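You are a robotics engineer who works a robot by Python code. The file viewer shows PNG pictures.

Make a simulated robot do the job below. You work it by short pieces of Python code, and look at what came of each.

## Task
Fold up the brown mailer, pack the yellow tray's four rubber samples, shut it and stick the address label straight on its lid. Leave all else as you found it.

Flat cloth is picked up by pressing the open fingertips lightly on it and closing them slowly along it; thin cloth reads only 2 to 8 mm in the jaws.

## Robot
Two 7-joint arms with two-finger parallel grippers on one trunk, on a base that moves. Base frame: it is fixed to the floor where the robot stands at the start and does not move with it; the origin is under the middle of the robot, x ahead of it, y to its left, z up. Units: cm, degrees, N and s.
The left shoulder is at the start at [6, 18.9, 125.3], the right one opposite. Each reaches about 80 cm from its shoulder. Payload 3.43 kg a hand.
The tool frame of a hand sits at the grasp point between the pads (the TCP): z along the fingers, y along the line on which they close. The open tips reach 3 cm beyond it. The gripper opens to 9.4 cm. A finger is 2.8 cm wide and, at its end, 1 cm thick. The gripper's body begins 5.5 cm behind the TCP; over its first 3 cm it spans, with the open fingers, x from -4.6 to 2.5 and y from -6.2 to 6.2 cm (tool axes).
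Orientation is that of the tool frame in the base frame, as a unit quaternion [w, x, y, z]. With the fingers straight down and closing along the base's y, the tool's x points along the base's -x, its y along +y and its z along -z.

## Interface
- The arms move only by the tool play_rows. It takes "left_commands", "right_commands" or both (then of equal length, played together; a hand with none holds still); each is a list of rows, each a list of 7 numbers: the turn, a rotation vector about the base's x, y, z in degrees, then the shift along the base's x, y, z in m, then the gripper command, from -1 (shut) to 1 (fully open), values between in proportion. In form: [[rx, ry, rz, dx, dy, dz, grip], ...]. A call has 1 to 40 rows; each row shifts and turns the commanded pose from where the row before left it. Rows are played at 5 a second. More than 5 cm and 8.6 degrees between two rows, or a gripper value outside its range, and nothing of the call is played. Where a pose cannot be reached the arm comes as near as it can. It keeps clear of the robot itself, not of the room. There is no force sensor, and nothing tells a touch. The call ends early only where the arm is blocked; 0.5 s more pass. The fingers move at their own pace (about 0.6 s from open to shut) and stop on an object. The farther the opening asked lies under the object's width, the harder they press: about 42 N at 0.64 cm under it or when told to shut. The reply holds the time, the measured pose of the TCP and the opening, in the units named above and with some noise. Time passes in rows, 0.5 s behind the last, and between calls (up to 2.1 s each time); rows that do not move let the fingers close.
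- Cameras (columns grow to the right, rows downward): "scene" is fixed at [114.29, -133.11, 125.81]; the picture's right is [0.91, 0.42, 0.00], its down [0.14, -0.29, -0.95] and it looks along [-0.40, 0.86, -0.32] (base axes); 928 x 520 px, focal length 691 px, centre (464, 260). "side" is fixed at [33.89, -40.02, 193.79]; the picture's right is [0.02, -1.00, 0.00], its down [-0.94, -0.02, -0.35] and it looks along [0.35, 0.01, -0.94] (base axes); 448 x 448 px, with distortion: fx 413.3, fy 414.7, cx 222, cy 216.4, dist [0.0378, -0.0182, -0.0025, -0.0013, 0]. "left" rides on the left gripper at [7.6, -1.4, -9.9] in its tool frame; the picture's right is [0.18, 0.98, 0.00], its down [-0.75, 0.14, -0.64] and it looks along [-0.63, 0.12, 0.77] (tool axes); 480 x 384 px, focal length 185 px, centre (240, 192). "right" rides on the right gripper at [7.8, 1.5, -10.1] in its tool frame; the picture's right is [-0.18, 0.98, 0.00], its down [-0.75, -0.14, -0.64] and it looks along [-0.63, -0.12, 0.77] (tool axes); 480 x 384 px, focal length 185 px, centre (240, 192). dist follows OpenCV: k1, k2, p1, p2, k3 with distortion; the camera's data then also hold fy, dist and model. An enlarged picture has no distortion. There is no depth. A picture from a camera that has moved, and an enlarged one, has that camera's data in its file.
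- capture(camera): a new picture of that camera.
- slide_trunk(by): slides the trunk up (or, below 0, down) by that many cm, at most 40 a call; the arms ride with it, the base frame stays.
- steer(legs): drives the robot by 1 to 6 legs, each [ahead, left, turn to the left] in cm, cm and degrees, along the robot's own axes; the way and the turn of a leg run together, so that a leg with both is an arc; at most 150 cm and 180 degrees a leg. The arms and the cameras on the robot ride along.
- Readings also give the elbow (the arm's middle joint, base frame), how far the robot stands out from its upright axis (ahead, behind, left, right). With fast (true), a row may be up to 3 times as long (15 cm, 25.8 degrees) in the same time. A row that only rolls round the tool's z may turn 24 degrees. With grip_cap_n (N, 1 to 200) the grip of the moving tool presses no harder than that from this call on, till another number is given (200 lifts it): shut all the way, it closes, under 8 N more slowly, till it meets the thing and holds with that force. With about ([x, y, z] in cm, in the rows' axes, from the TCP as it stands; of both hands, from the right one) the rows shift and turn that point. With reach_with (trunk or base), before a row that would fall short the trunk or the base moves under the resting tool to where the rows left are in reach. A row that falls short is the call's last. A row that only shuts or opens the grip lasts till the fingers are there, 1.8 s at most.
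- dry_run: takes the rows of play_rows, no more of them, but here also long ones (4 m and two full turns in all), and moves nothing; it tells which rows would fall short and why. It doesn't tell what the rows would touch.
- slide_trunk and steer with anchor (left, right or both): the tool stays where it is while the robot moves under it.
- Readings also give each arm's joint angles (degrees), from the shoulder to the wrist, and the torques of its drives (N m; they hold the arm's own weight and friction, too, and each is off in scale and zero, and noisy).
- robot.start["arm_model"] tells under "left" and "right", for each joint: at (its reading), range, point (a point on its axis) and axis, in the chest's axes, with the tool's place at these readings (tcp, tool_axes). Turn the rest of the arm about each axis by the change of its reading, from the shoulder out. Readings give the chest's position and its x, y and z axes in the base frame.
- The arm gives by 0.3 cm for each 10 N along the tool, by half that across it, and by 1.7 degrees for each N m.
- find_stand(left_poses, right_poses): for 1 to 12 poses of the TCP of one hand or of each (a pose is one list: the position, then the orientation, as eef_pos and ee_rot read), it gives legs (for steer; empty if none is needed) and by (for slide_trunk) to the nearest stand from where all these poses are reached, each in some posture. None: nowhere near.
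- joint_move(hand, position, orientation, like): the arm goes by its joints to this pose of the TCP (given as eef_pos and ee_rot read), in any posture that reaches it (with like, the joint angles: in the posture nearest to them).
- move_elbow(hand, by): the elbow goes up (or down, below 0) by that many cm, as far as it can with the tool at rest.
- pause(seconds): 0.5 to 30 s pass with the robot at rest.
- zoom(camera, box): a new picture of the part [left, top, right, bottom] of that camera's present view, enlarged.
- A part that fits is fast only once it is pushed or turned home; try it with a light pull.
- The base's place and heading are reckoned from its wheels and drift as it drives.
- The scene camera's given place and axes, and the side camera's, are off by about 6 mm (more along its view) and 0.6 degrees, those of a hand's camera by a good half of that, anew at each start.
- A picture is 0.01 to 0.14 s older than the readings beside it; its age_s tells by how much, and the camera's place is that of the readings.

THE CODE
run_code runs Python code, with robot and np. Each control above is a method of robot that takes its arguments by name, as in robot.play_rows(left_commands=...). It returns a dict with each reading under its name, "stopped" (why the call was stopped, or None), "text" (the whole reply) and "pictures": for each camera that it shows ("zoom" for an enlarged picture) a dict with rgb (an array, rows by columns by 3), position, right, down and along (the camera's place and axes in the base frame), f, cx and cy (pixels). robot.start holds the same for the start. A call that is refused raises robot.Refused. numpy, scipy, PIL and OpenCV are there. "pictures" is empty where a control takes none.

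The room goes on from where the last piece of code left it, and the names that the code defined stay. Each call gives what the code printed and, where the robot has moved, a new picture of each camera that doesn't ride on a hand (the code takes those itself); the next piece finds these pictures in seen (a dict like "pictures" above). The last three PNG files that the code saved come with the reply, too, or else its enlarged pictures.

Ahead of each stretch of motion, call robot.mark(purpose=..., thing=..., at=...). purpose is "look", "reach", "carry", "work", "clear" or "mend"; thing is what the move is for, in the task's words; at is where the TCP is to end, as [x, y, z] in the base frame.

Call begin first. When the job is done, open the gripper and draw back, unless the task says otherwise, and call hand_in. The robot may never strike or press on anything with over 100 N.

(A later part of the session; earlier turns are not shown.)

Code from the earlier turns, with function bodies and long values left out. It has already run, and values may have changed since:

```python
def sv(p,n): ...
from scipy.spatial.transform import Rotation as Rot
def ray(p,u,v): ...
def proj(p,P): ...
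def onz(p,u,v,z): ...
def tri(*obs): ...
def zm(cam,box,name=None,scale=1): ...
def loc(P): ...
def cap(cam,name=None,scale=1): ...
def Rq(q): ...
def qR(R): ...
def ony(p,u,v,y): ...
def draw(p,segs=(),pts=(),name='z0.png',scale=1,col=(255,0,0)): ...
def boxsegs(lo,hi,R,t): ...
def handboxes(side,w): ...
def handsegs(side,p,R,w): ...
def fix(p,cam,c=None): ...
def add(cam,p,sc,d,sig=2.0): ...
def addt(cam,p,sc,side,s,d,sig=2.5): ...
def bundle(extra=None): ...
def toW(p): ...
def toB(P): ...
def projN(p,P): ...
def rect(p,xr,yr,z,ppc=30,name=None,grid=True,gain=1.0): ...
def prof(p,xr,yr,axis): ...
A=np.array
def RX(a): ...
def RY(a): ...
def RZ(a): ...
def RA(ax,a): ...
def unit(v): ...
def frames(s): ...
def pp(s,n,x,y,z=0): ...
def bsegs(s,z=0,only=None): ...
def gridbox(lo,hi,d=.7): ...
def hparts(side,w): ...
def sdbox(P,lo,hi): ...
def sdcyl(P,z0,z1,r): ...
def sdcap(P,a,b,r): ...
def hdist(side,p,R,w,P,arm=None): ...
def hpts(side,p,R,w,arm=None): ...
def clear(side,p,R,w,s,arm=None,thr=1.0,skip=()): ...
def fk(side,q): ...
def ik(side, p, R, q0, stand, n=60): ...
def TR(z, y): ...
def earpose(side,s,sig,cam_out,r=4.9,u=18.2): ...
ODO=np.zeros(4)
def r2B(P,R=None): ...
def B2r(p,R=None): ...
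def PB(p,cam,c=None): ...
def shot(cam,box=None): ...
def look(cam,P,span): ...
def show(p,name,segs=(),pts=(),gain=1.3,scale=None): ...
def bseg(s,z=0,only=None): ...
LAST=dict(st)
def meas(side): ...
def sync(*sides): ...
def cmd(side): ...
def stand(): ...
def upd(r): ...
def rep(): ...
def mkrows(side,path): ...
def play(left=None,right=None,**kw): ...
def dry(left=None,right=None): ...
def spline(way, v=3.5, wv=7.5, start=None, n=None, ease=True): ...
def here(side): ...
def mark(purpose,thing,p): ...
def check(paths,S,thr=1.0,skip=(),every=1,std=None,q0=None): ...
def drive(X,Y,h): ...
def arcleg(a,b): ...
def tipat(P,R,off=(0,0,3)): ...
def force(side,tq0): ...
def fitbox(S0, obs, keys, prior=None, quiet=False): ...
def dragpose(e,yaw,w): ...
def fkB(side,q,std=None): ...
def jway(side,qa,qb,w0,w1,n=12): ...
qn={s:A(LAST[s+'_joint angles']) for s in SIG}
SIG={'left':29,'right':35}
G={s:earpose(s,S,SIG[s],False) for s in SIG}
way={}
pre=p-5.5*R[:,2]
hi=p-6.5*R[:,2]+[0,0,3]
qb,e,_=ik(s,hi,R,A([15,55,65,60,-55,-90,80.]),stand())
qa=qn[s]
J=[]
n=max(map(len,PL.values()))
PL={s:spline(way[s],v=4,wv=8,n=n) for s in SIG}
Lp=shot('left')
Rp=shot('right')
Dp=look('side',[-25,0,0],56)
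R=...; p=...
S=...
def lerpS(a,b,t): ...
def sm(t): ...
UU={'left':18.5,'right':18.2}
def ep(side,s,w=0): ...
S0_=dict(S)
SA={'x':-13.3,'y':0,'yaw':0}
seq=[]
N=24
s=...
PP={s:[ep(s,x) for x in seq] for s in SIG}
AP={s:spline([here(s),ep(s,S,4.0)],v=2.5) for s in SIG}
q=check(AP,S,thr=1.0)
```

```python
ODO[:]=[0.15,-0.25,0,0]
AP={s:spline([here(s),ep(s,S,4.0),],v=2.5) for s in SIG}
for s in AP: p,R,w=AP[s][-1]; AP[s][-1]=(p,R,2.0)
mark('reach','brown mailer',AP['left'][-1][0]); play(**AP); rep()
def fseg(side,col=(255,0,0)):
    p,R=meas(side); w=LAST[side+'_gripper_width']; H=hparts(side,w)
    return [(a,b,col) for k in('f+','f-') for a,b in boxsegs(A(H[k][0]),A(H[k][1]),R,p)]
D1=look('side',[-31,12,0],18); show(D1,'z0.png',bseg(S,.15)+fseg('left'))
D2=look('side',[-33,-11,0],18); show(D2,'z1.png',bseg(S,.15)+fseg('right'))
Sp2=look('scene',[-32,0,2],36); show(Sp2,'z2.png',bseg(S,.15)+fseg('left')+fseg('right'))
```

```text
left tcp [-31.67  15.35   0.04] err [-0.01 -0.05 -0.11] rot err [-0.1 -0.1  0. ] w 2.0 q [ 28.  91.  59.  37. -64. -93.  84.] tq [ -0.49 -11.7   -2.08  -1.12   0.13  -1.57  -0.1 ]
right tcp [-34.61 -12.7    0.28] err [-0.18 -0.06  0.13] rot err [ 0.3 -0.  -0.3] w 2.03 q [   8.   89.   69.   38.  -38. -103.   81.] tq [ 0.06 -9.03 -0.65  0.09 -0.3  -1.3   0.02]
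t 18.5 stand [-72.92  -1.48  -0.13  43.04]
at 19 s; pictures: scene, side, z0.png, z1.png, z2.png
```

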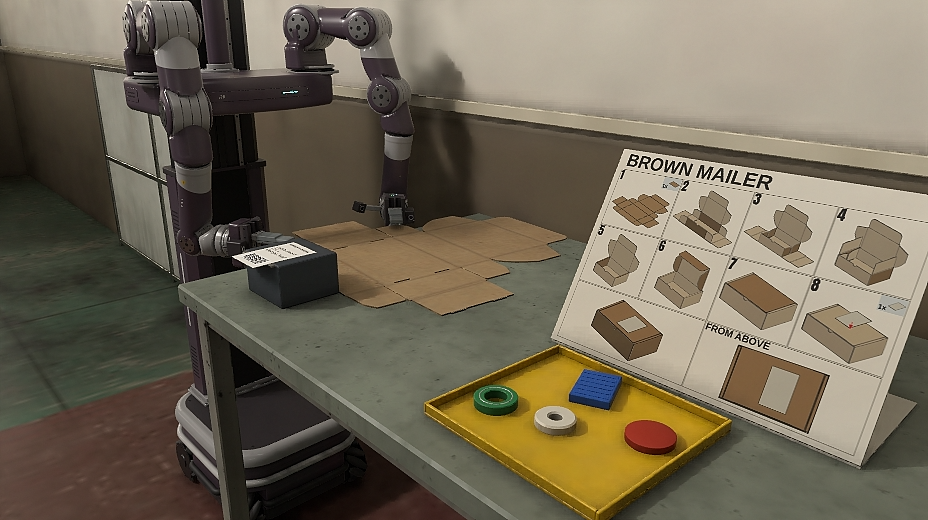

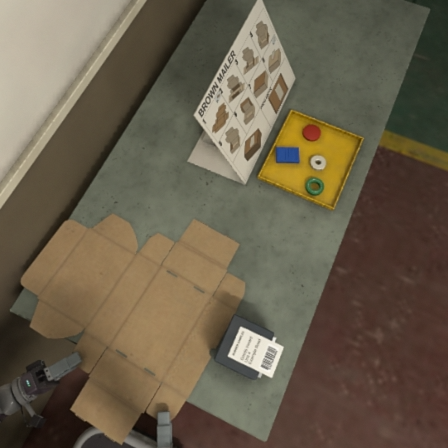

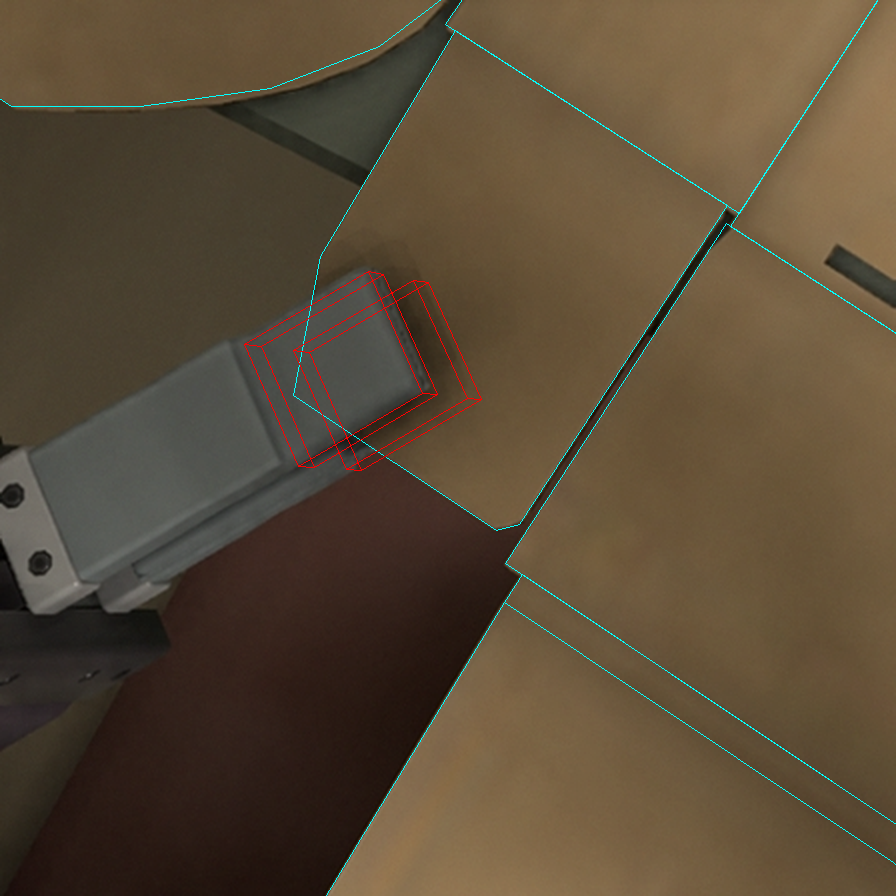

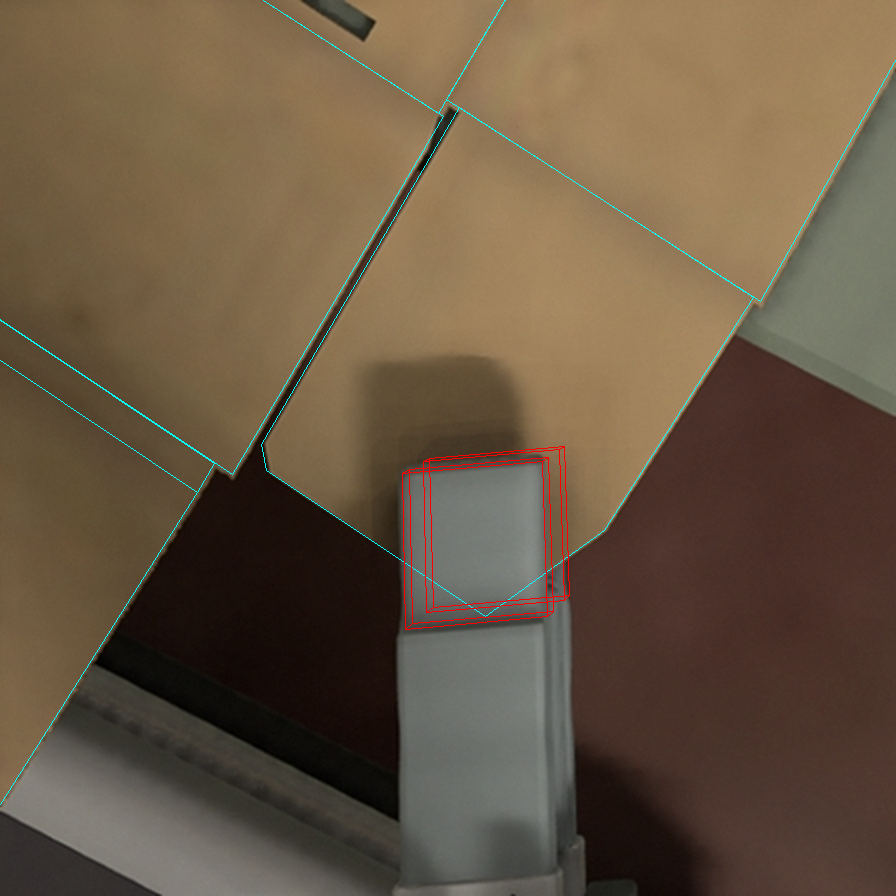

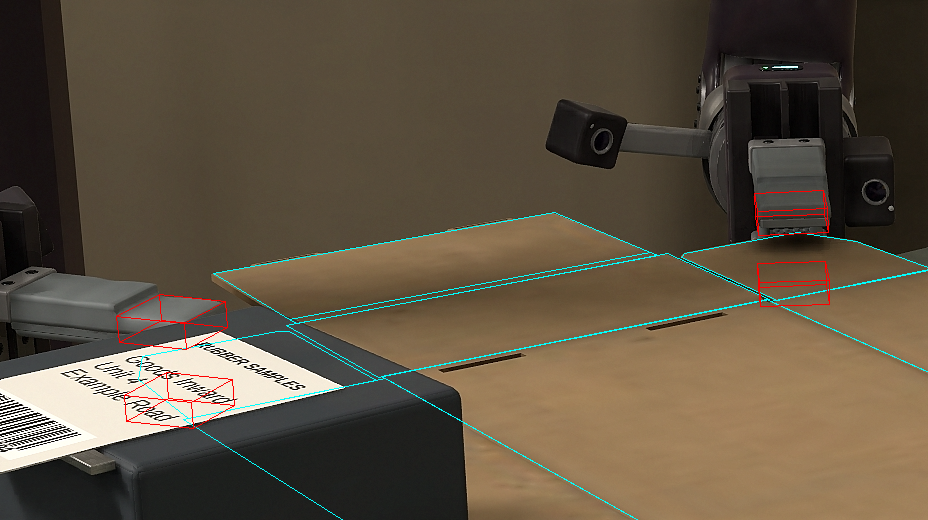

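```python
ODO[:]=[0.12,-0.17,0,0]
seq=[]; N=24; S0_=dict(S)
for i in range(1,N+1):
    t=i/N; s=lerpS(S0_,SA,sm(t/.35)); u=np.interp(t,[0,.12,.9,1],[0,.04,.95,1]); s['back']=125*u; s['front']=50*sm(t/.7); s['z']=.1*sm(t/.4); seq.append(s)
mark('work','brown mailer',ep('left',seq[-1])[0])
play(**{s:[ep(s,S,0)]*4 for s in SIG},grip_cap_n=20); rep()
if all(.05<LAST[s+'_gripper_width']<.5 for s in SIG):
    play(**{s:[ep(s,x) for x in seq[:10]] for s in SIG}); rep(); S=dict(seq[9]); print(S)
Sp=look('scene',[-13,5,6],70); show(Sp,'z0.png',bseg(S))
Dp=look('side',[-15,2,4],66); show(Dp,'z1.png',bseg(S))
```

```text
left tcp [-31.67  15.46   0.04] err [-0.    0.06 -0.11] rot err [0.3 0.  0. ] w 0.21 q [ 28.  90.  59.  37. -63. -93.  84.] tq [ -0.78 -11.38  -1.89  -0.9   -0.06  -1.58  -0.03]
right tcp [-34.37 -12.67   0.26] err [ 0.05 -0.03  0.11] rot err [-0.4 -0.  -0.2] w 0.21 q [   8.   89.   69.   38.  -38. -102.   80.] tq [ 0.28 -9.23 -1.03 -0.1  -0.69 -1.28 -0.02]
t 20.3 stand [-72.94  -1.4   -0.13  43.04]
left tcp [-33.42  12.15   4.66] err [0.13 0.11 0.03] rot err [-0.1  0.2  0.7] w 0.24 q [  4.  52.  84.  63. -22. -86.  38.] tq [-1.44 -9.55 -1.84 -0.37 -0.33 -1.4  -0.36]
right tcp [-33.33 -13.33   3.42] err [-0.2  -0.08 -0.04] rot err [ 0.4  0.4 -0. ] w 0.21 q [ 10.  60.  81.  56. -39. -84.  53.] tq [-0.24 -9.66 -2.77 -0.2  -0.47 -1.06 -0.22]
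t 22.8 stand [-73.02  -1.53  -0.13  43.11]
{'x': np.float64(-13.3), 'yaw': np.float64(0.0), 'y': np.float64(0.0), 'back': np.float64(48.263888888888886), 'front': np.float64(32.056473383004004), 'z': np.float64(0.1)}
at 23 s; pictures: scene, side, z0.png, z1.png
```

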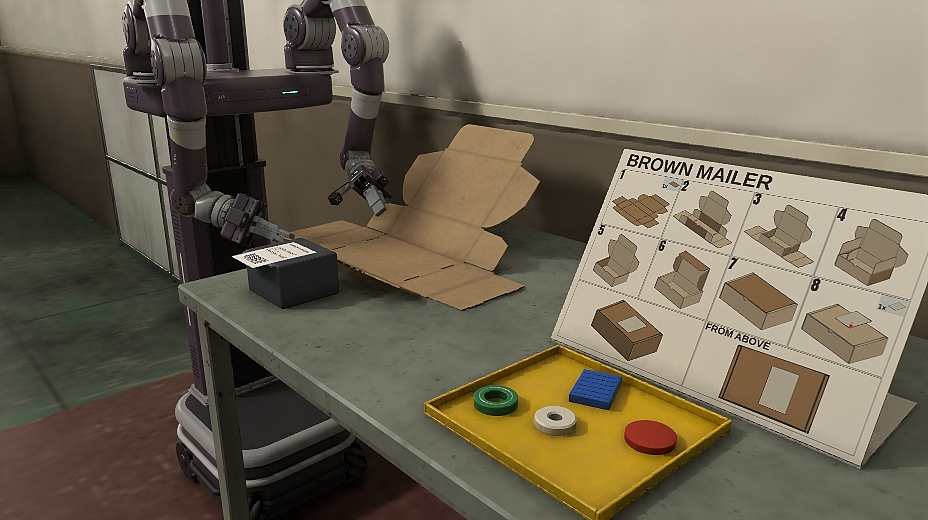

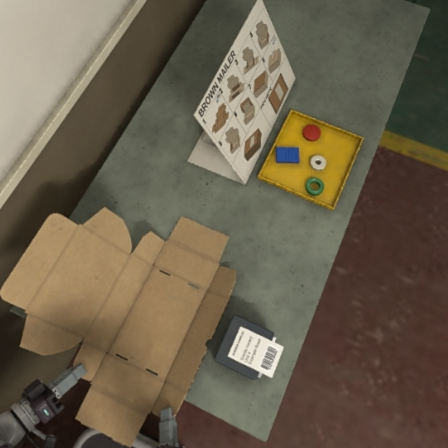

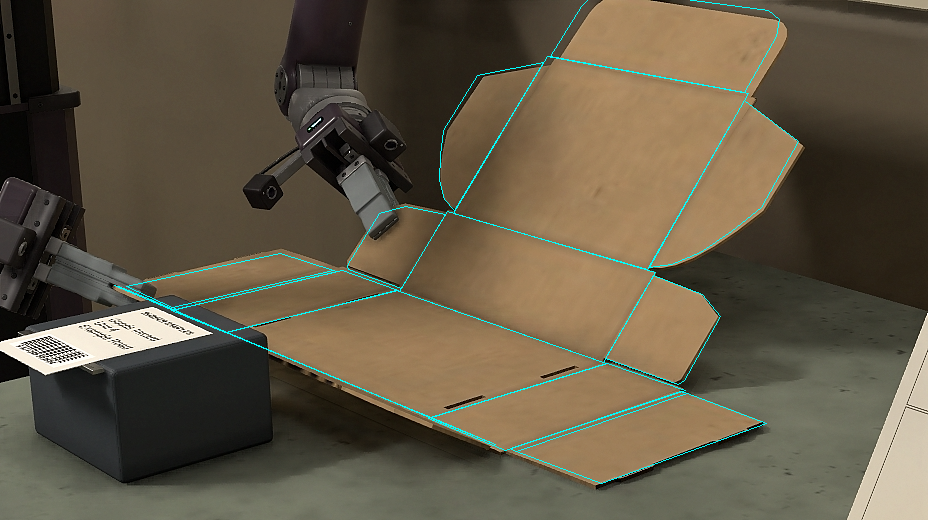

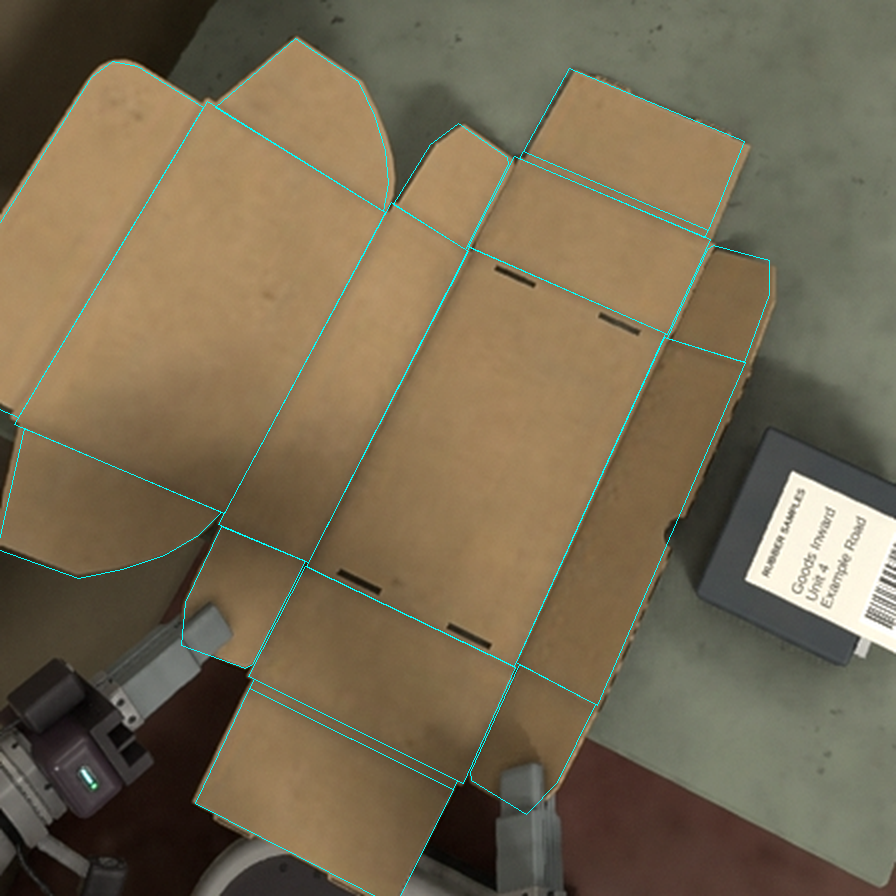

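```python
seq2=list(seq[10:]); PP={s:[ep(s,x) for x in seq2] for s in SIG}
for i in range(1,8):
    s=dict(seq[-1]); s['back']=125-35*sm(i/7); s['front']=50+30*sm(i/7); seq2.append(s)
    PP['left'].append(ep('left',s,[0,0,0,2.5,5,7,7][i-1])); PP['right'].append(ep('right',s))
check({s:[(p,R,max(w,.3)) for p,R,w in PP[s]] for s in PP},seq2,thr=.8,skip=('eBL','eFL'))
play(**PP); rep(); S=dict(seq2[-1])
Sp=look('scene',[-13,5,12],76); show(Sp,'z0.png',bseg(S))
Dp=look('side',[-15,2,8],60); show(Dp,'z1.png',bseg(S))
```

```text
n 21 end q {'left': [-31.0, 52.0, 65.0, 84.0, 27.0, -80.0, 11.0], 'right': [-28.0, 49.0, 63.0, 88.0, 18.0, -74.0, 19.0]}
left tcp [-33.47   8.13   6.15] err [0.08 0.   0.03] rot err [0.1 0.1 0.1] w 6.96 q [-31.  45.  78.  74.  28. -76.   9.] tq [ -0.46 -11.49  -3.11  -0.15   0.27  -1.47  -0.11]
right tcp [-33.17  -9.3    6.34] err [-0.03 -0.12  0.13] rot err [ 0.4 -0.3 -0.1] w 0.21 q [-28.  38.  82.  73.  18. -68.  17.] tq [ 0.39 -8.95 -4.08 -0.28 -0.04 -1.03 -0.13]
t 27.5 stand [-72.95  -1.31  -0.13  43.46]
at 27 s; pictures: scene, side, z0.png, z1.png
```

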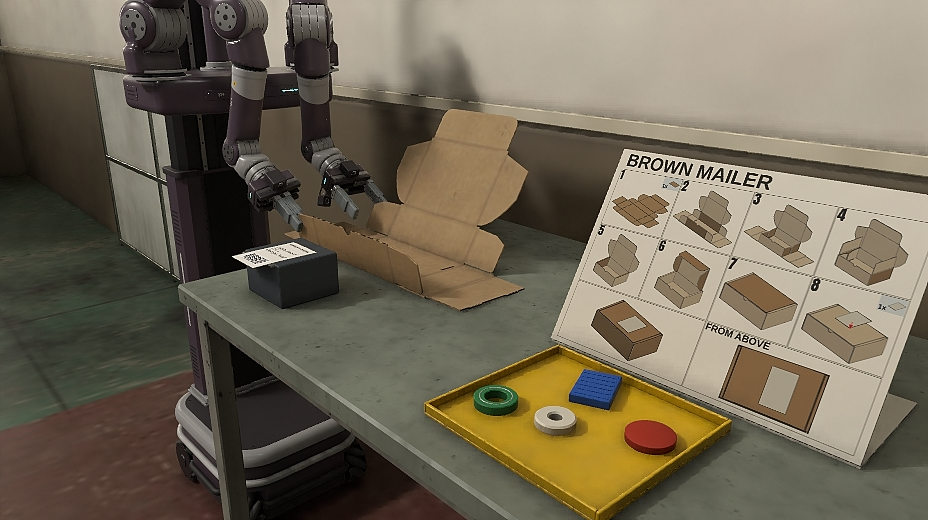

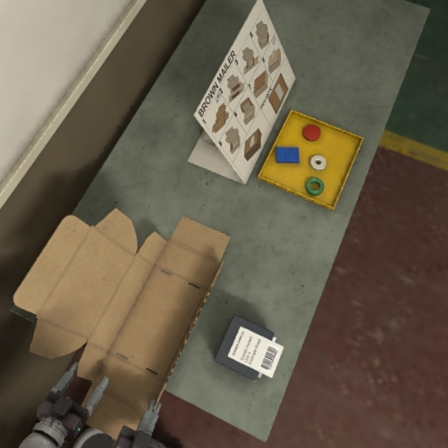

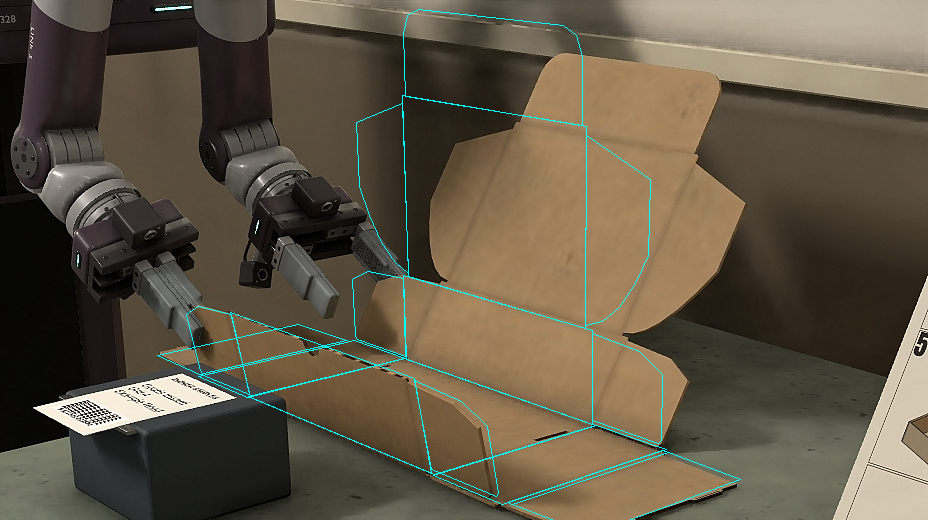

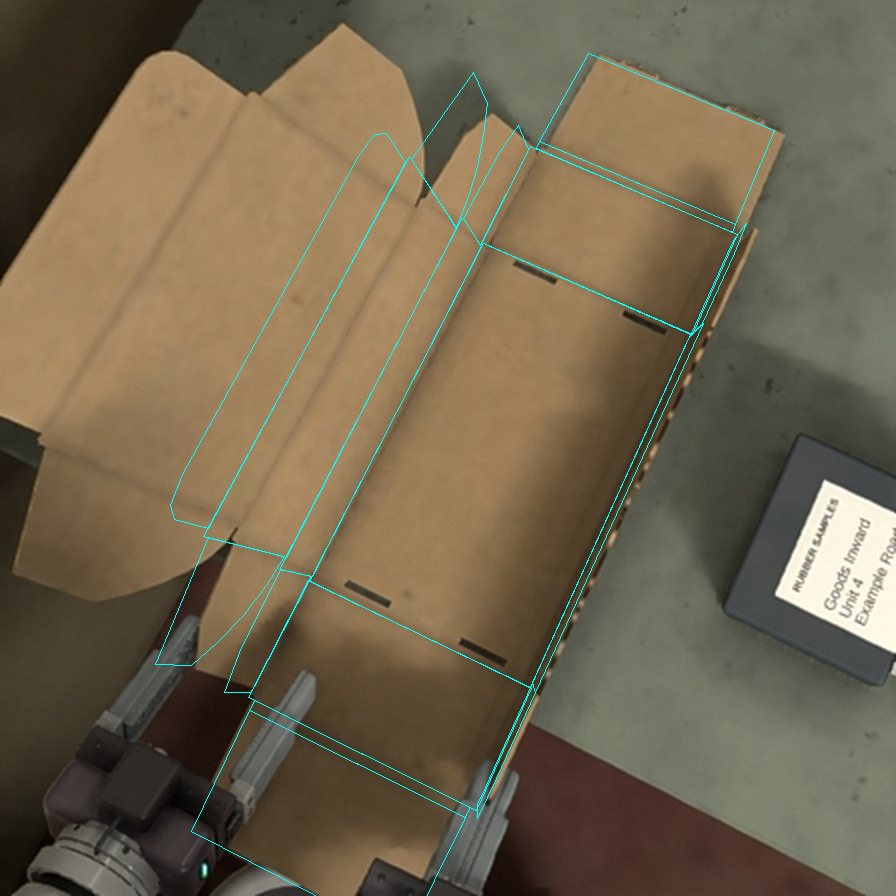

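```python
Sm=fitbox(S,[(Dp,2,{('base',11.9,4.32):(535,272),('base',11.9,-4.32):(644,322),('base',-11.9,4.32):(368,593),('base',-11.9,-4.32):(483,652),('dR',18.3,28.7):(343,23),('dL',-18.3,28.7):(14,574),('lid',-11.42,31.79):(39,439),('lid',11.42,31.79):(250,93),('eBR',19.95,14.12):(492,113),('eBL',-19.95,14.12):(195,668),('back',-12.22,15.95):(228,538)}),
 (Sp,1,{('dR',18.3,28.7):(745,203),('dL',-18.3,28.7):(457,143),('lid',11.42,31.79):(697,155),('eBR',19.95,14.12):(688,380)})],['x','y','yaw','back','lid','eBL','eBR','dL','dR'])
Lp=shot('left'); show(Lp,'z0.png',bseg(Sm))
Sp1=look('scene',[-30,10,6],20); show(Sp1,'z1.png',bseg(Sm)+fseg('left'))
print(clear('left',*meas('left'),6.96,Sm,thr=2))
```

```text
{'x': -13.16, 'y': -0.23, 'yaw': -1.08, 'back': 55.38, 'lid': 4.24, 'eBL': 7.78, 'eBR': 2.32, 'dL': 1.06, 'dR': 1.23} res [-0.04 -0.02  0.01  0.04 -0.07  0.06 -0.01  0.03  0.02  0.01 -0.02  0.   -0.02  0.11  0.11 -0.1  -0.01 -0.02 -0.01  0.03  0.07 -0.09  0.04 -0.02 -0.07  0.11
  0.09  0.05  0.02 -0.07]
{'eBL:f+': -0.0}
at 27 s; pictures: z0.png, z1.png
```

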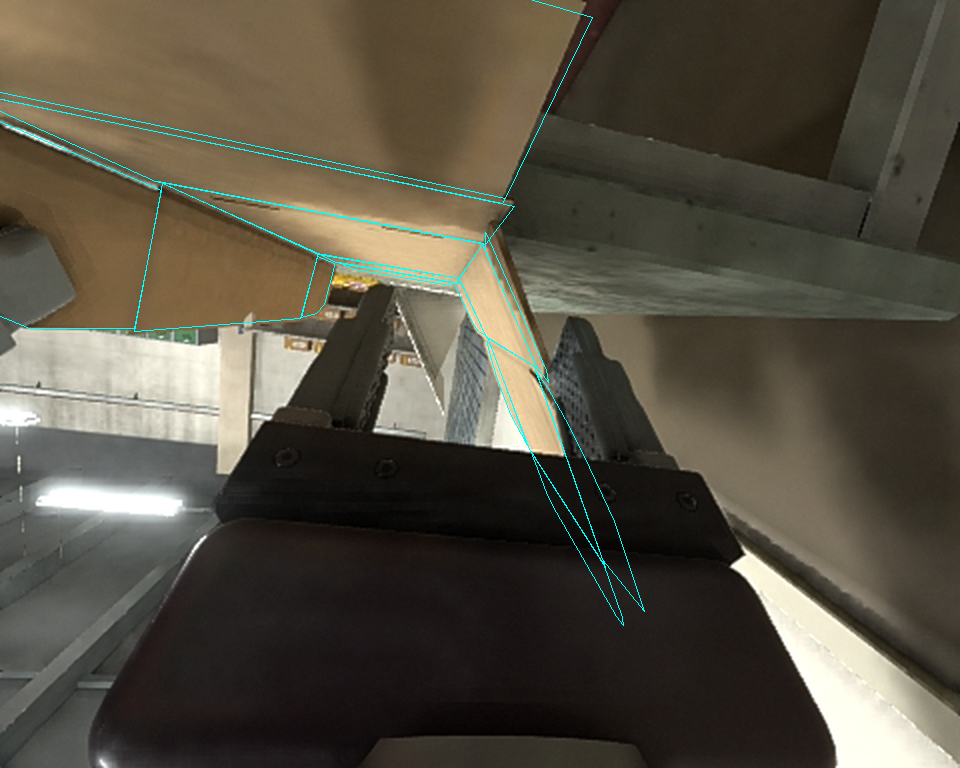

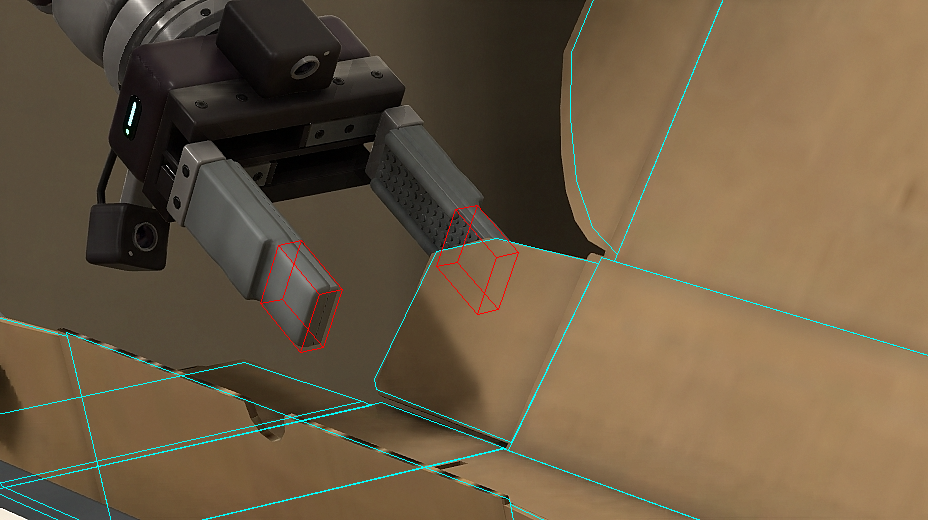

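```python
S=dict(S); S.update(back=54,lid=4)
seq=[];PP={'left':[],'right':[]}
N=11
for i in range(1,N+1):
    s=dict(S); s['front']=80+58*sm(i/N); seq.append(s)
    sl=dict(s); sl.update(back=90-37*sm(i/6),x=-13.2,y=-.1); PP['left'].append(ep('left',sl,7-2*sm(i/6))); PP['right'].append(ep('right',s))
check({s:[(p,R,max(w,.3)) for p,R,w in PP[s]] for s in PP},seq,thr=.8,skip=('eBL','eFL')); r=dry(**PP)
if 'short' not in r['text']:
    mark('work','brown mailer',PP['right'][-1][0]); play(**PP); rep(); S=dict(seq[-1])
    Sp=look('scene',[-13,5,12],76); show(Sp,'z0.png',bseg(S))
    Dp=look('side',[-15,2,8],60); show(Dp,'z1.png',bseg(S))
```

```text
9 [('hands', 'stalk', 2.1)]
10 [('right', {'iL:body': 0.8}), ('hands', 'stalk', 1.7)]
n 11 end q {'left': [-1.0, 57.0, 74.0, 72.0, -16.0, -89.0, 34.0], 'right': [-56.0, 72.0, 40.0, 72.0, 82.0, -68.0, -50.0]}
dry: every row is in reach
Traceback (most recent call last):
  File "code36", line 10, in <module>
    mark('work','brown mailer',PP['right'][-1][0]); play(**PP); rep(); S=dict(seq[-1])
                                                    ~~~~^^^^^^
  File "code16", line 62, in play
    r=upd(robot.play_rows(**{s+'_commands':mkrows(s,p[i:i+m]) for s,p in paths.items()},**kw))
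          ~~~~~~~~~~~~~~~^^^^^^^^^^^^^^^^^^^^^^^^^^^^^^^^^^^^^^^^^^^^^^^^^^^^^^^^^^^^^^^^^^^^
Refused: row 3 steps farther than a row can; nothing moved
at 27 s; pictures: scene, side
```

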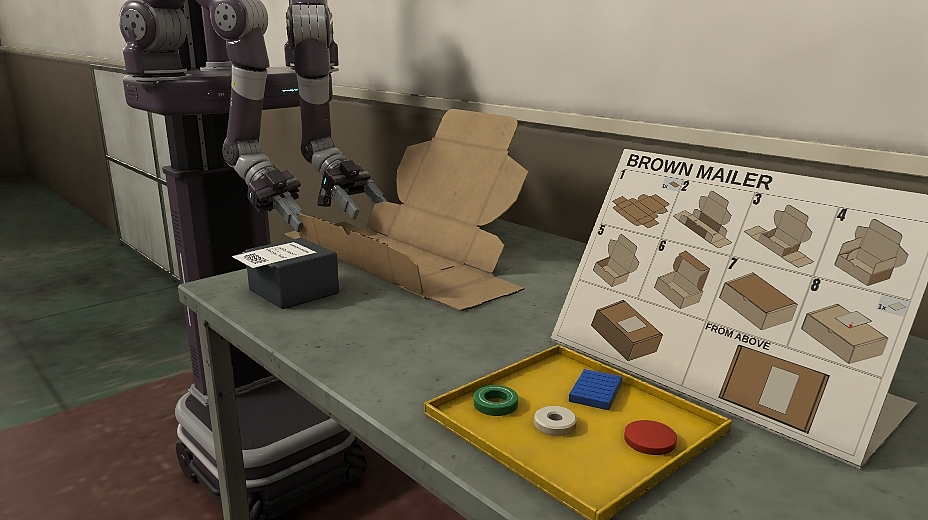

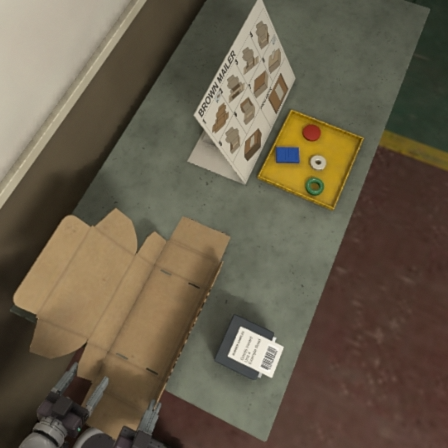

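```python
seq=[];PP={'left':[],'right':[]}
N=11
for i in range(1,N+1):
    s=dict(S); s['front']=80+58*sm(i/N); seq.append(s)
    sl=dict(s); sl.update(back=90-39*sm(i/8),x=-13.2,y=-.1); PP['left'].append(ep('left',sl,7-2*sm(i/8))); PP['right'].append(ep('right',s))
check({s:[(p,R,max(w,.3)) for p,R,w in PP[s]] for s in PP},seq,thr=.8,skip=('eBL','eFL'))
mark('work','brown mailer',PP['right'][-1][0]); play(**PP); rep(); S=dict(seq[-1])
Sp=look('scene',[-13,5,12],76); show(Sp,'z0.png',bseg(S))
Dp=look('side',[-15,2,8],60); show(Dp,'z1.png',bseg(S))
```

```text
9 [('hands', 'stalk', 2.3)]
10 [('right', {'iL:body': 0.8}), ('hands', 'stalk', 1.9)]
n 11 end q {'left': [1.0, 58.0, 74.0, 71.0, -19.0, -90.0, 35.0], 'right': [-56.0, 72.0, 40.0, 72.0, 82.0, -68.0, -50.0]}
left tcp [-33.38  11.8    4.99] err [0.07 0.07 0.18] rot err [-0.2  0.2  0.2] w 5.04 q [  2.  53.  82.  65. -19. -86.  36.] tq [ -0.89 -10.14  -2.86  -0.05   0.2   -1.43  -0.08]
right tcp [-33.31  -3.66   4.21] err [-0.17 -0.02 -0.09] rot err [ 0.3 -0.1  0.4] w 0.23 q [-56.  66.  52.  62.  83. -68. -53.] tq [ -0.16 -11.    -4.5   -0.33  -0.22  -0.63  -0.35]
t 30.3 stand [-73.    -1.29  -0.13  43.38]
at 30 s; pictures: scene, side, z0.png, z1.png
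```

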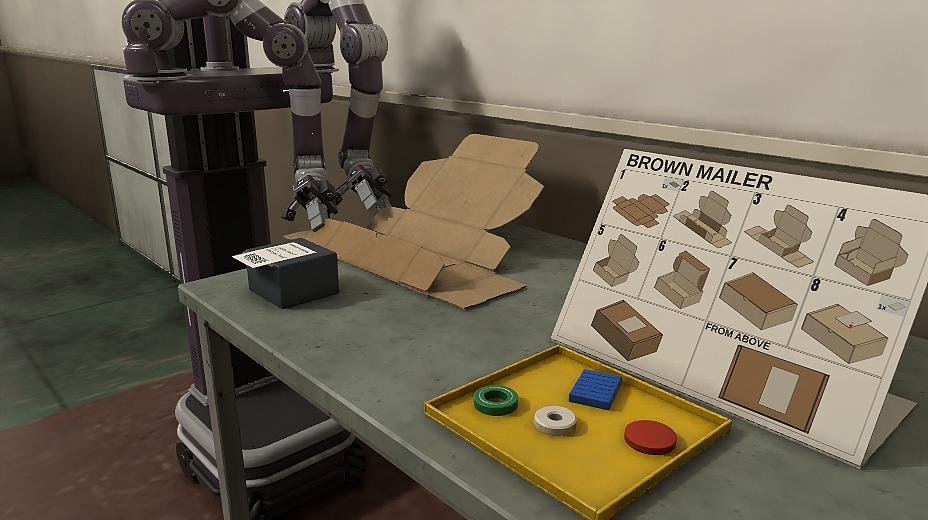

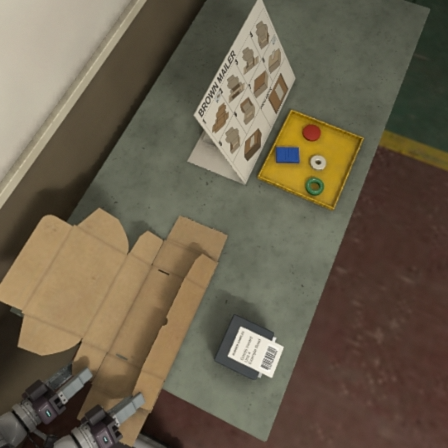

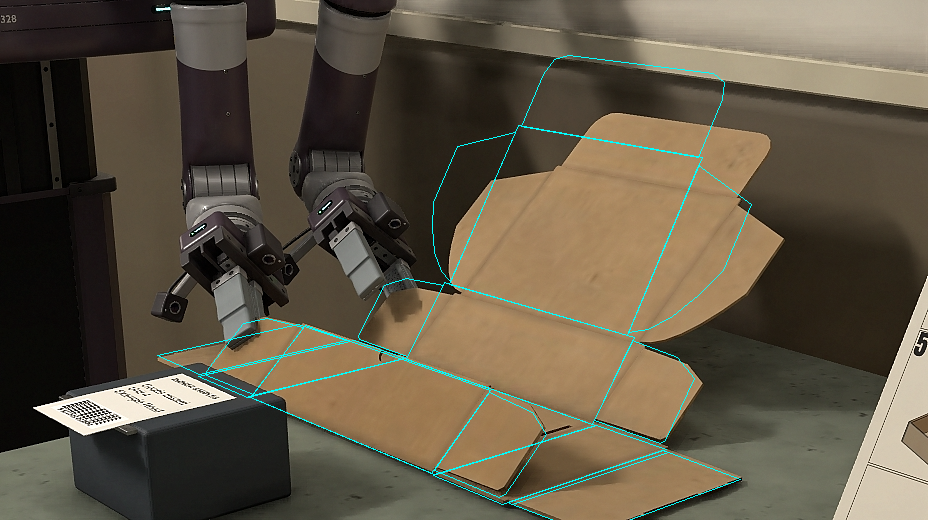

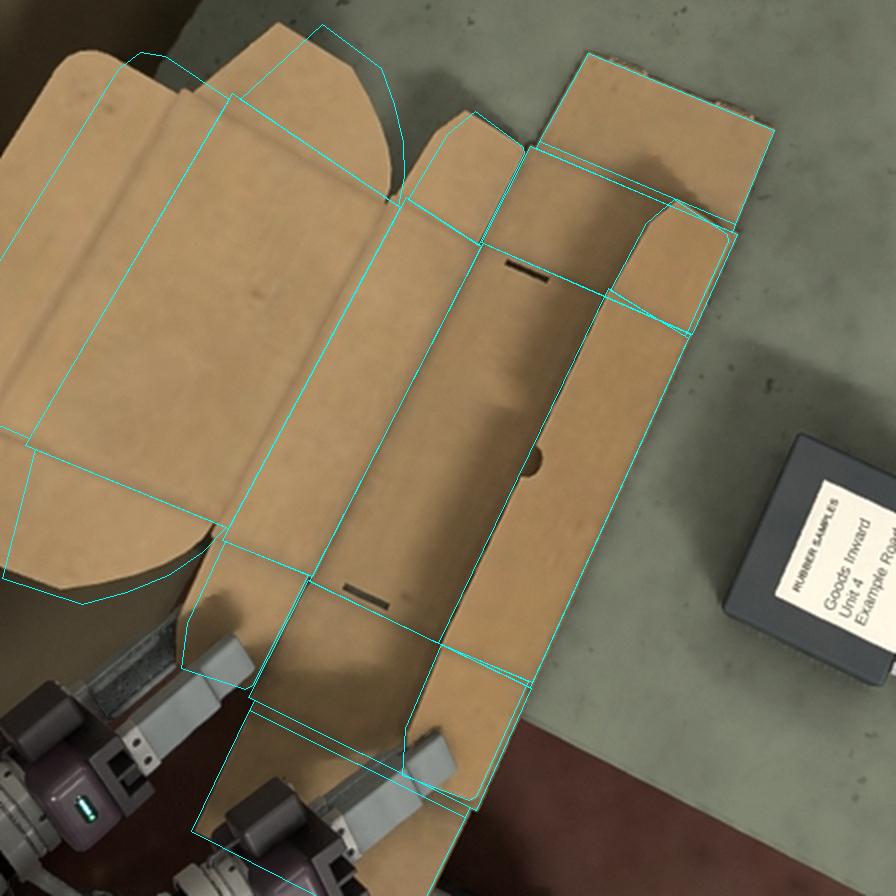

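```python
Sm=fitbox(S,[(Dp,2,{('base',11.9,4.32):(527,271),('base',-11.9,4.32):(366,596),('iR',28.6,7.55):(588,53),('iR',28.6,-7.55):(775,130),('dR',18.3,28.7):(279,22),('lid',11.42,31.79):(182,89),('eBR',19.95,14.12):(465,111),('eBL',-19.95,14.12):(178,662),('back',-12.22,15.95):(211,534)}),
 (Sp,1,{('dR',18.3,28.7):(783,237),('dL',-18.3,28.7):(494,179),('lid',-11.42,31.79):(555,167),('eBR',19.95,14.12):(702,383)})],['x','y','yaw','back','lid','eBL','eBR'])
S.update(back=Sm['back'],lid=0)
seq=[];PP={'left':[],'right':[]}; N=13
for i in range(1,N+1):
    s=dict(S); s['front']=138-53*sm(i/10); seq.append(s)
    sl=dict(s); sl.update(back=51+(S['back']-51)*sm(i/3),z=0.05); PP['left'].append(ep('left',sl,5 if i<2 else 0)); PP['right'].append(ep('right',s,{11:1.5,12:4,13:6}.get(i,0)))
play(**PP); rep(); S=dict(seq[-1])
Sp=look('scene',[-13,5,12],76); show(Sp,'z0.png',bseg(S))
Dp=look('side',[-15,2,8],60); show(Dp,'z1.png',bseg(S))
Rp=shot('right'); show(Rp,'z2.png',bseg(S))
```

```text
{'x': -13.26, 'y': 0.04, 'yaw': 0.27, 'back': 39.63, 'lid': 1.9, 'eBL': 5.31, 'eBR': 3.36} res [-0.06  0.02 -0.03  0.06 -0.09 -0.04 -0.13 -0.09  0.08  0.02  0.26 -0.03  0.13 -0.   -0.06  0.2  -0.01  0.    0.11  0.39 -0.26  0.08  0.23 -0.19 -0.01  0.08]
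left tcp [-33.56  12.62   4.02] err [-0.01 -0.03  0.08] rot err [0.1 0.5 0. ] w 0.57 q [ 10.  60.  80.  60. -31. -88.  44.] tq [  0.02 -10.26  -2.07  -0.14   0.09  -1.42  -0.1 ]
right tcp [-33.22  -8.82   6.22] err [-0.08 -0.16 -0.05] rot err [-0.1 -0.2  0.1] w 6.01 q [-32.  39.  80.  74.  25. -67.  12.] tq [-0.08 -9.4  -4.6  -0.34  0.02 -1.1   0.01]
t 33.4 stand [-72.95  -1.33  -0.13  43.37]
at 33 s; pictures: scene, side, z0.png, z1.png, z2.png
```

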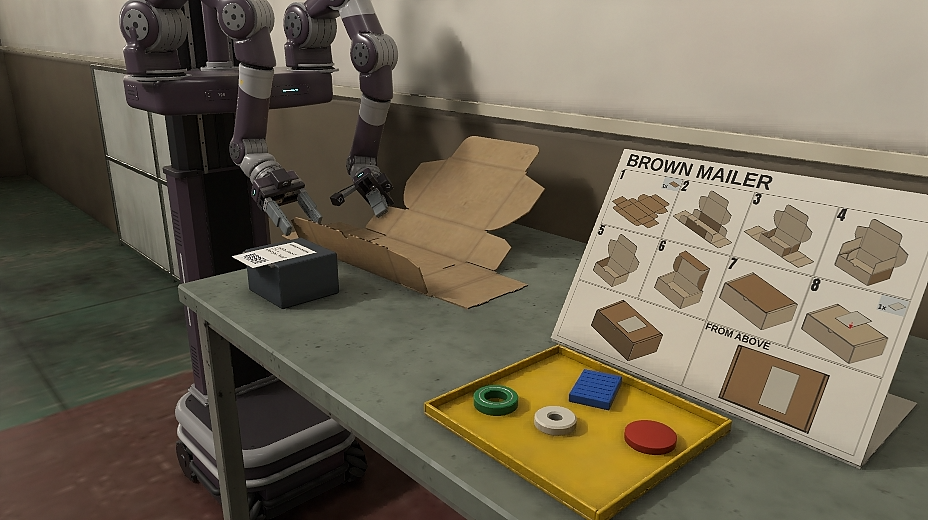

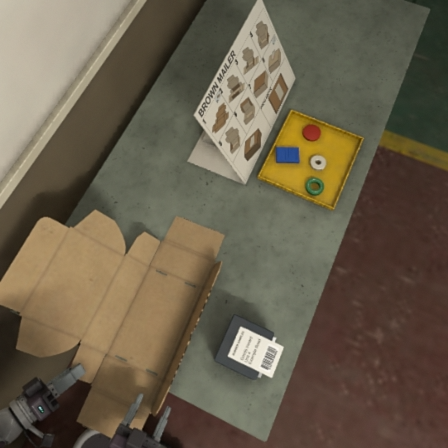

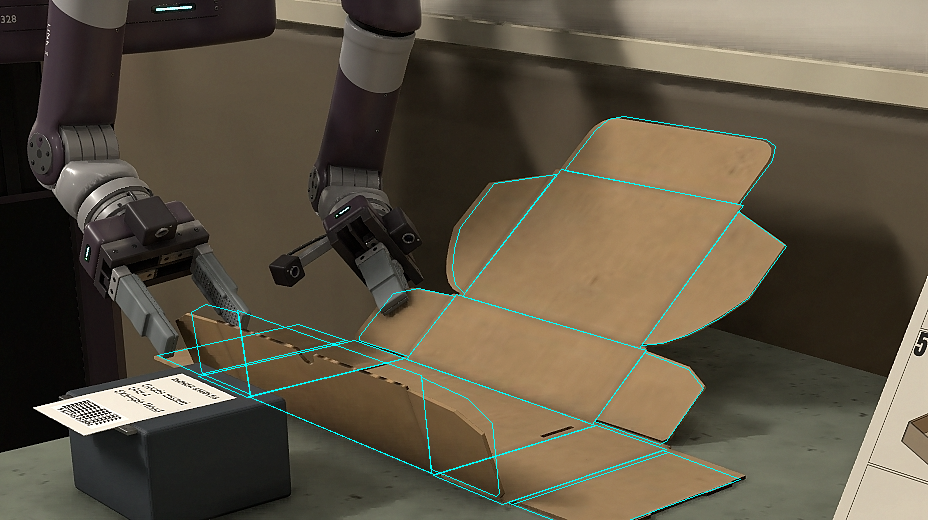

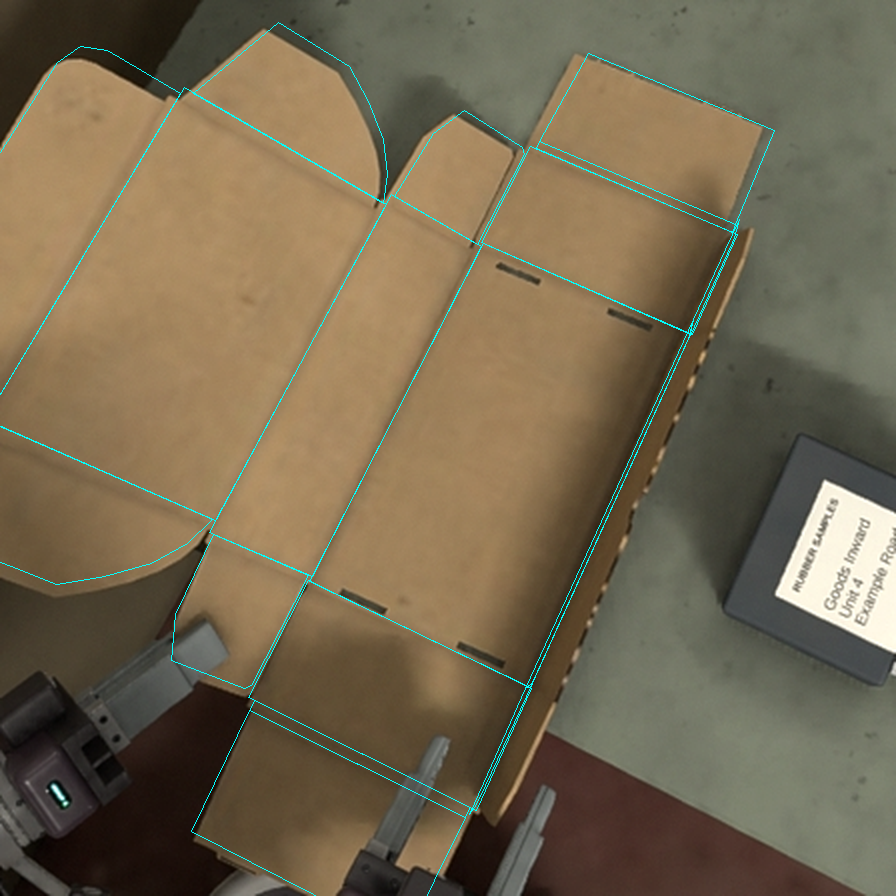

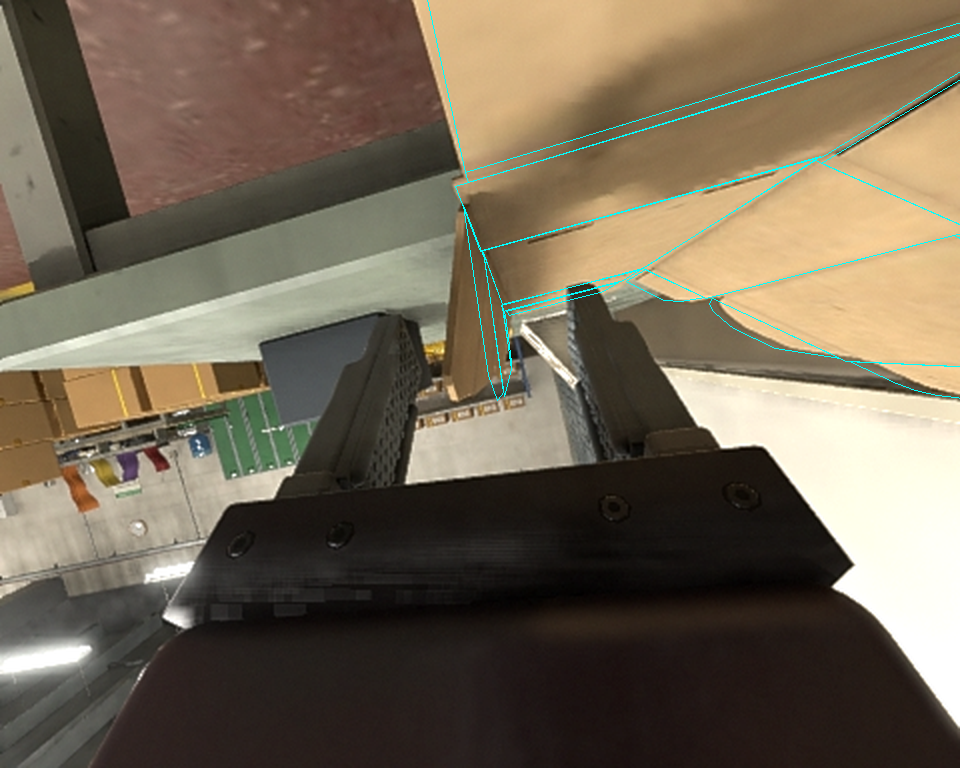

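```python
Sm=fitbox(S,[(Dp,2,{('base',11.9,4.32):(518,273),('base',11.9,-4.32):(630,319),('base',-11.9,4.32):(363,601),('base',-11.9,-4.32):(480,654),('iR',28.6,7.55):(576,55),('iR',28.6,-7.55):(762,126),('dR',18.3,28.7):(264,30),('lid',11.42,31.79):(168,96),('eBR',19.95,14.12):(454,115),('back',-12.22,15.95):(205,546),('eFR',19.95,-14.12,0):(751,229),('eFL',-19.95,-14.12,0):(497,823)}),
 (Sp,1,{('dR',18.3,28.7):(785,247),('dL',-18.3,28.7):(488,184),('eBR',19.95,14.12):(706,386),('eFL',-19.95,-14.12,0):(177,323),('eFR',19.95,-14.12,0):(483,435)})],['x','y','yaw','back','lid','eBR','front','eFL','eFR'])
Lp=shot('left',[160,110,320,238]); show(Lp,'z0.png',fseg('left'))
Sp1=look('scene',[-30,12,4],20); show(Sp1,'z1.png',bseg(Sm)+fseg('left'))
```

```text
{'x': -13.53, 'y': 0.27, 'yaw': 1.38, 'back': 39.97, 'lid': -2.0, 'eBR': -1.1, 'front': 65.96, 'eFL': 3.64, 'eFR': 1.61} res [ 0.    0.02 -0.02  0.01  0.    0.07  0.11  0.08 -0.09 -0.12  0.04  0.02 -0.08 -0.06  0.06  0.06 -0.12 -0.08  0.13 -0.25  0.16 -0.11 -0.08  0.24  0.05 -0.16
  0.13  0.01 -0.03 -0.05 -0.13 -0.3  -0.01 -0.15]
at 33 s; pictures: z0.png, z1.png
```

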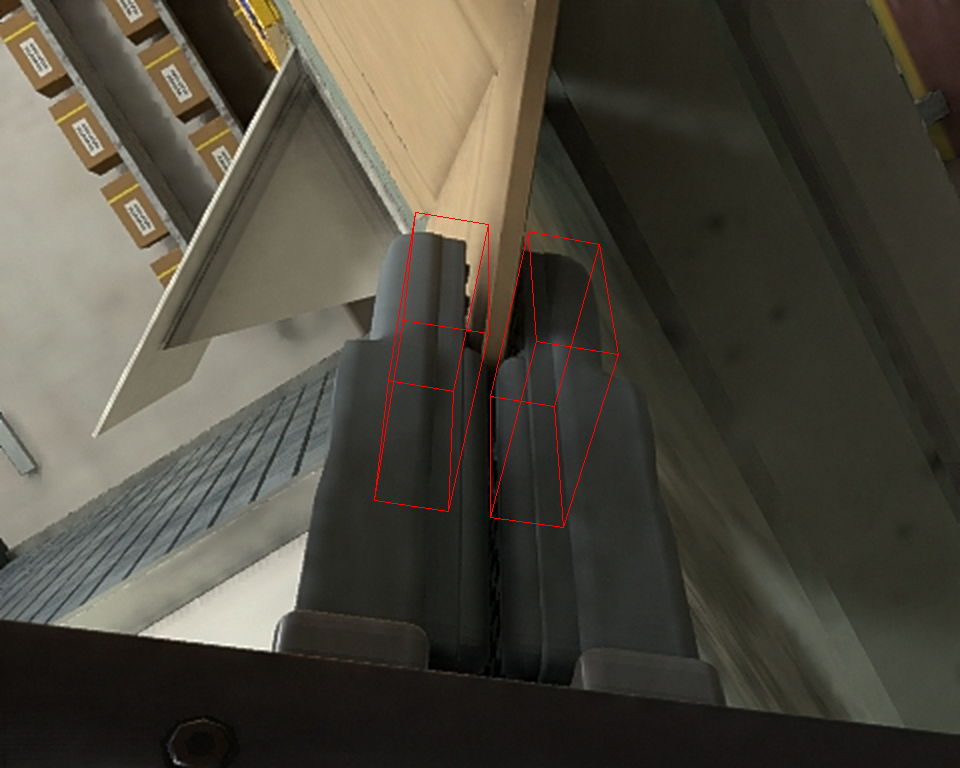

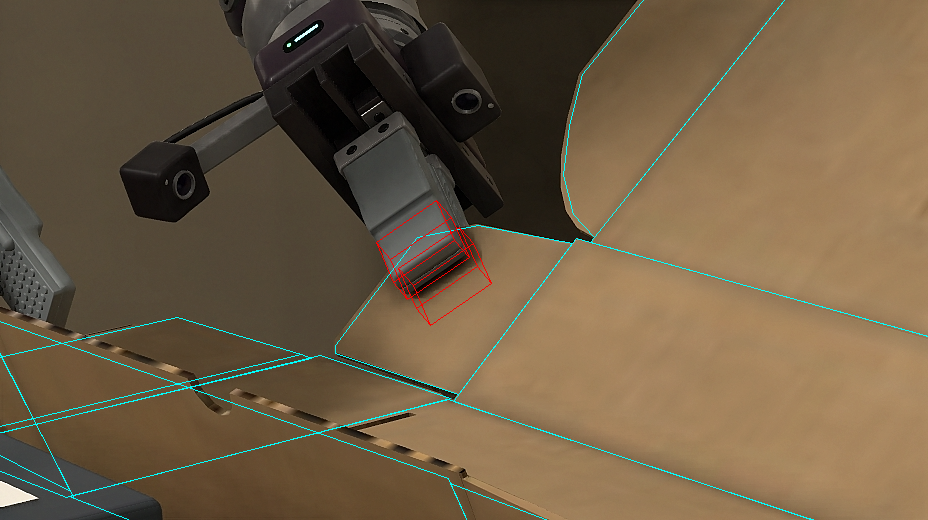

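```python
UU={'left':18.65,'right':18.25}
S={'x':Sm['x'],'y':Sm['y'],'yaw':Sm['yaw'],'back':40,'front':66,'eFL':2}
PA={'left':spline([here('left'),ep('left',S,1.3)],n=4,ease=False),'right':spline([here('right'),ep('right',S,2.0)],n=4,ease=False)}
PA['left']=[(*cmd('left'),1.4)]+[(p,R,1.4) for p,R,w in PA['left'][1:]]
for s in PA: PA[s]+=[ep(s,S,0)]*4
seq=[];N=24
for i in range(1,N+1):
    t=i/N; s=lerpS(S,{**S,'x':-13.4,'y':6,'yaw':0,'eFL':0},sm((t-.08)/.6)); u=np.interp(t,[0,.1,.8,1],[0,.05,.88,1]); s['back']=40+131*u; s['front']=66-56*sm(t/.65); s['eBL']=-20*sm((s['back']-105)/60); s['z']=.08*sm(t/.3); seq.append(s)
PP={s:[ep(s,x) for x in seq] for s in SIG}
check({s:[(p,R,max(w,.3)) for p,R,w in PP[s]] for s in PP},seq,thr=.8,skip=('eBL','eFL')); r=dry(**{s:PA[s]+PP[s] for s in PP})
print(max(np.degrees(Rot.from_matrix(b[1]@a[1].T).magnitude()) for s in PP for a,b in zip(([here(s)]+PA[s]+PP[s])[:-1],PA[s]+PP[s])))
print('tuck tip',pp(seq[-1],'tuck',0,39.1))
```

```text
23 [('left', {'iL:body': 0.7})]
n 24 end q {'left': [-46.0, 70.0, 46.0, 78.0, 70.0, -73.0, -78.0], 'right': [-1.0, 79.0, 77.0, 35.0, -33.0, -94.0, 76.0]}
dry: every row is in reach
7.21840558053268
tuck tip [-13.4  -16.46   5.07]
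at 33 s; pictures: scene, side
```

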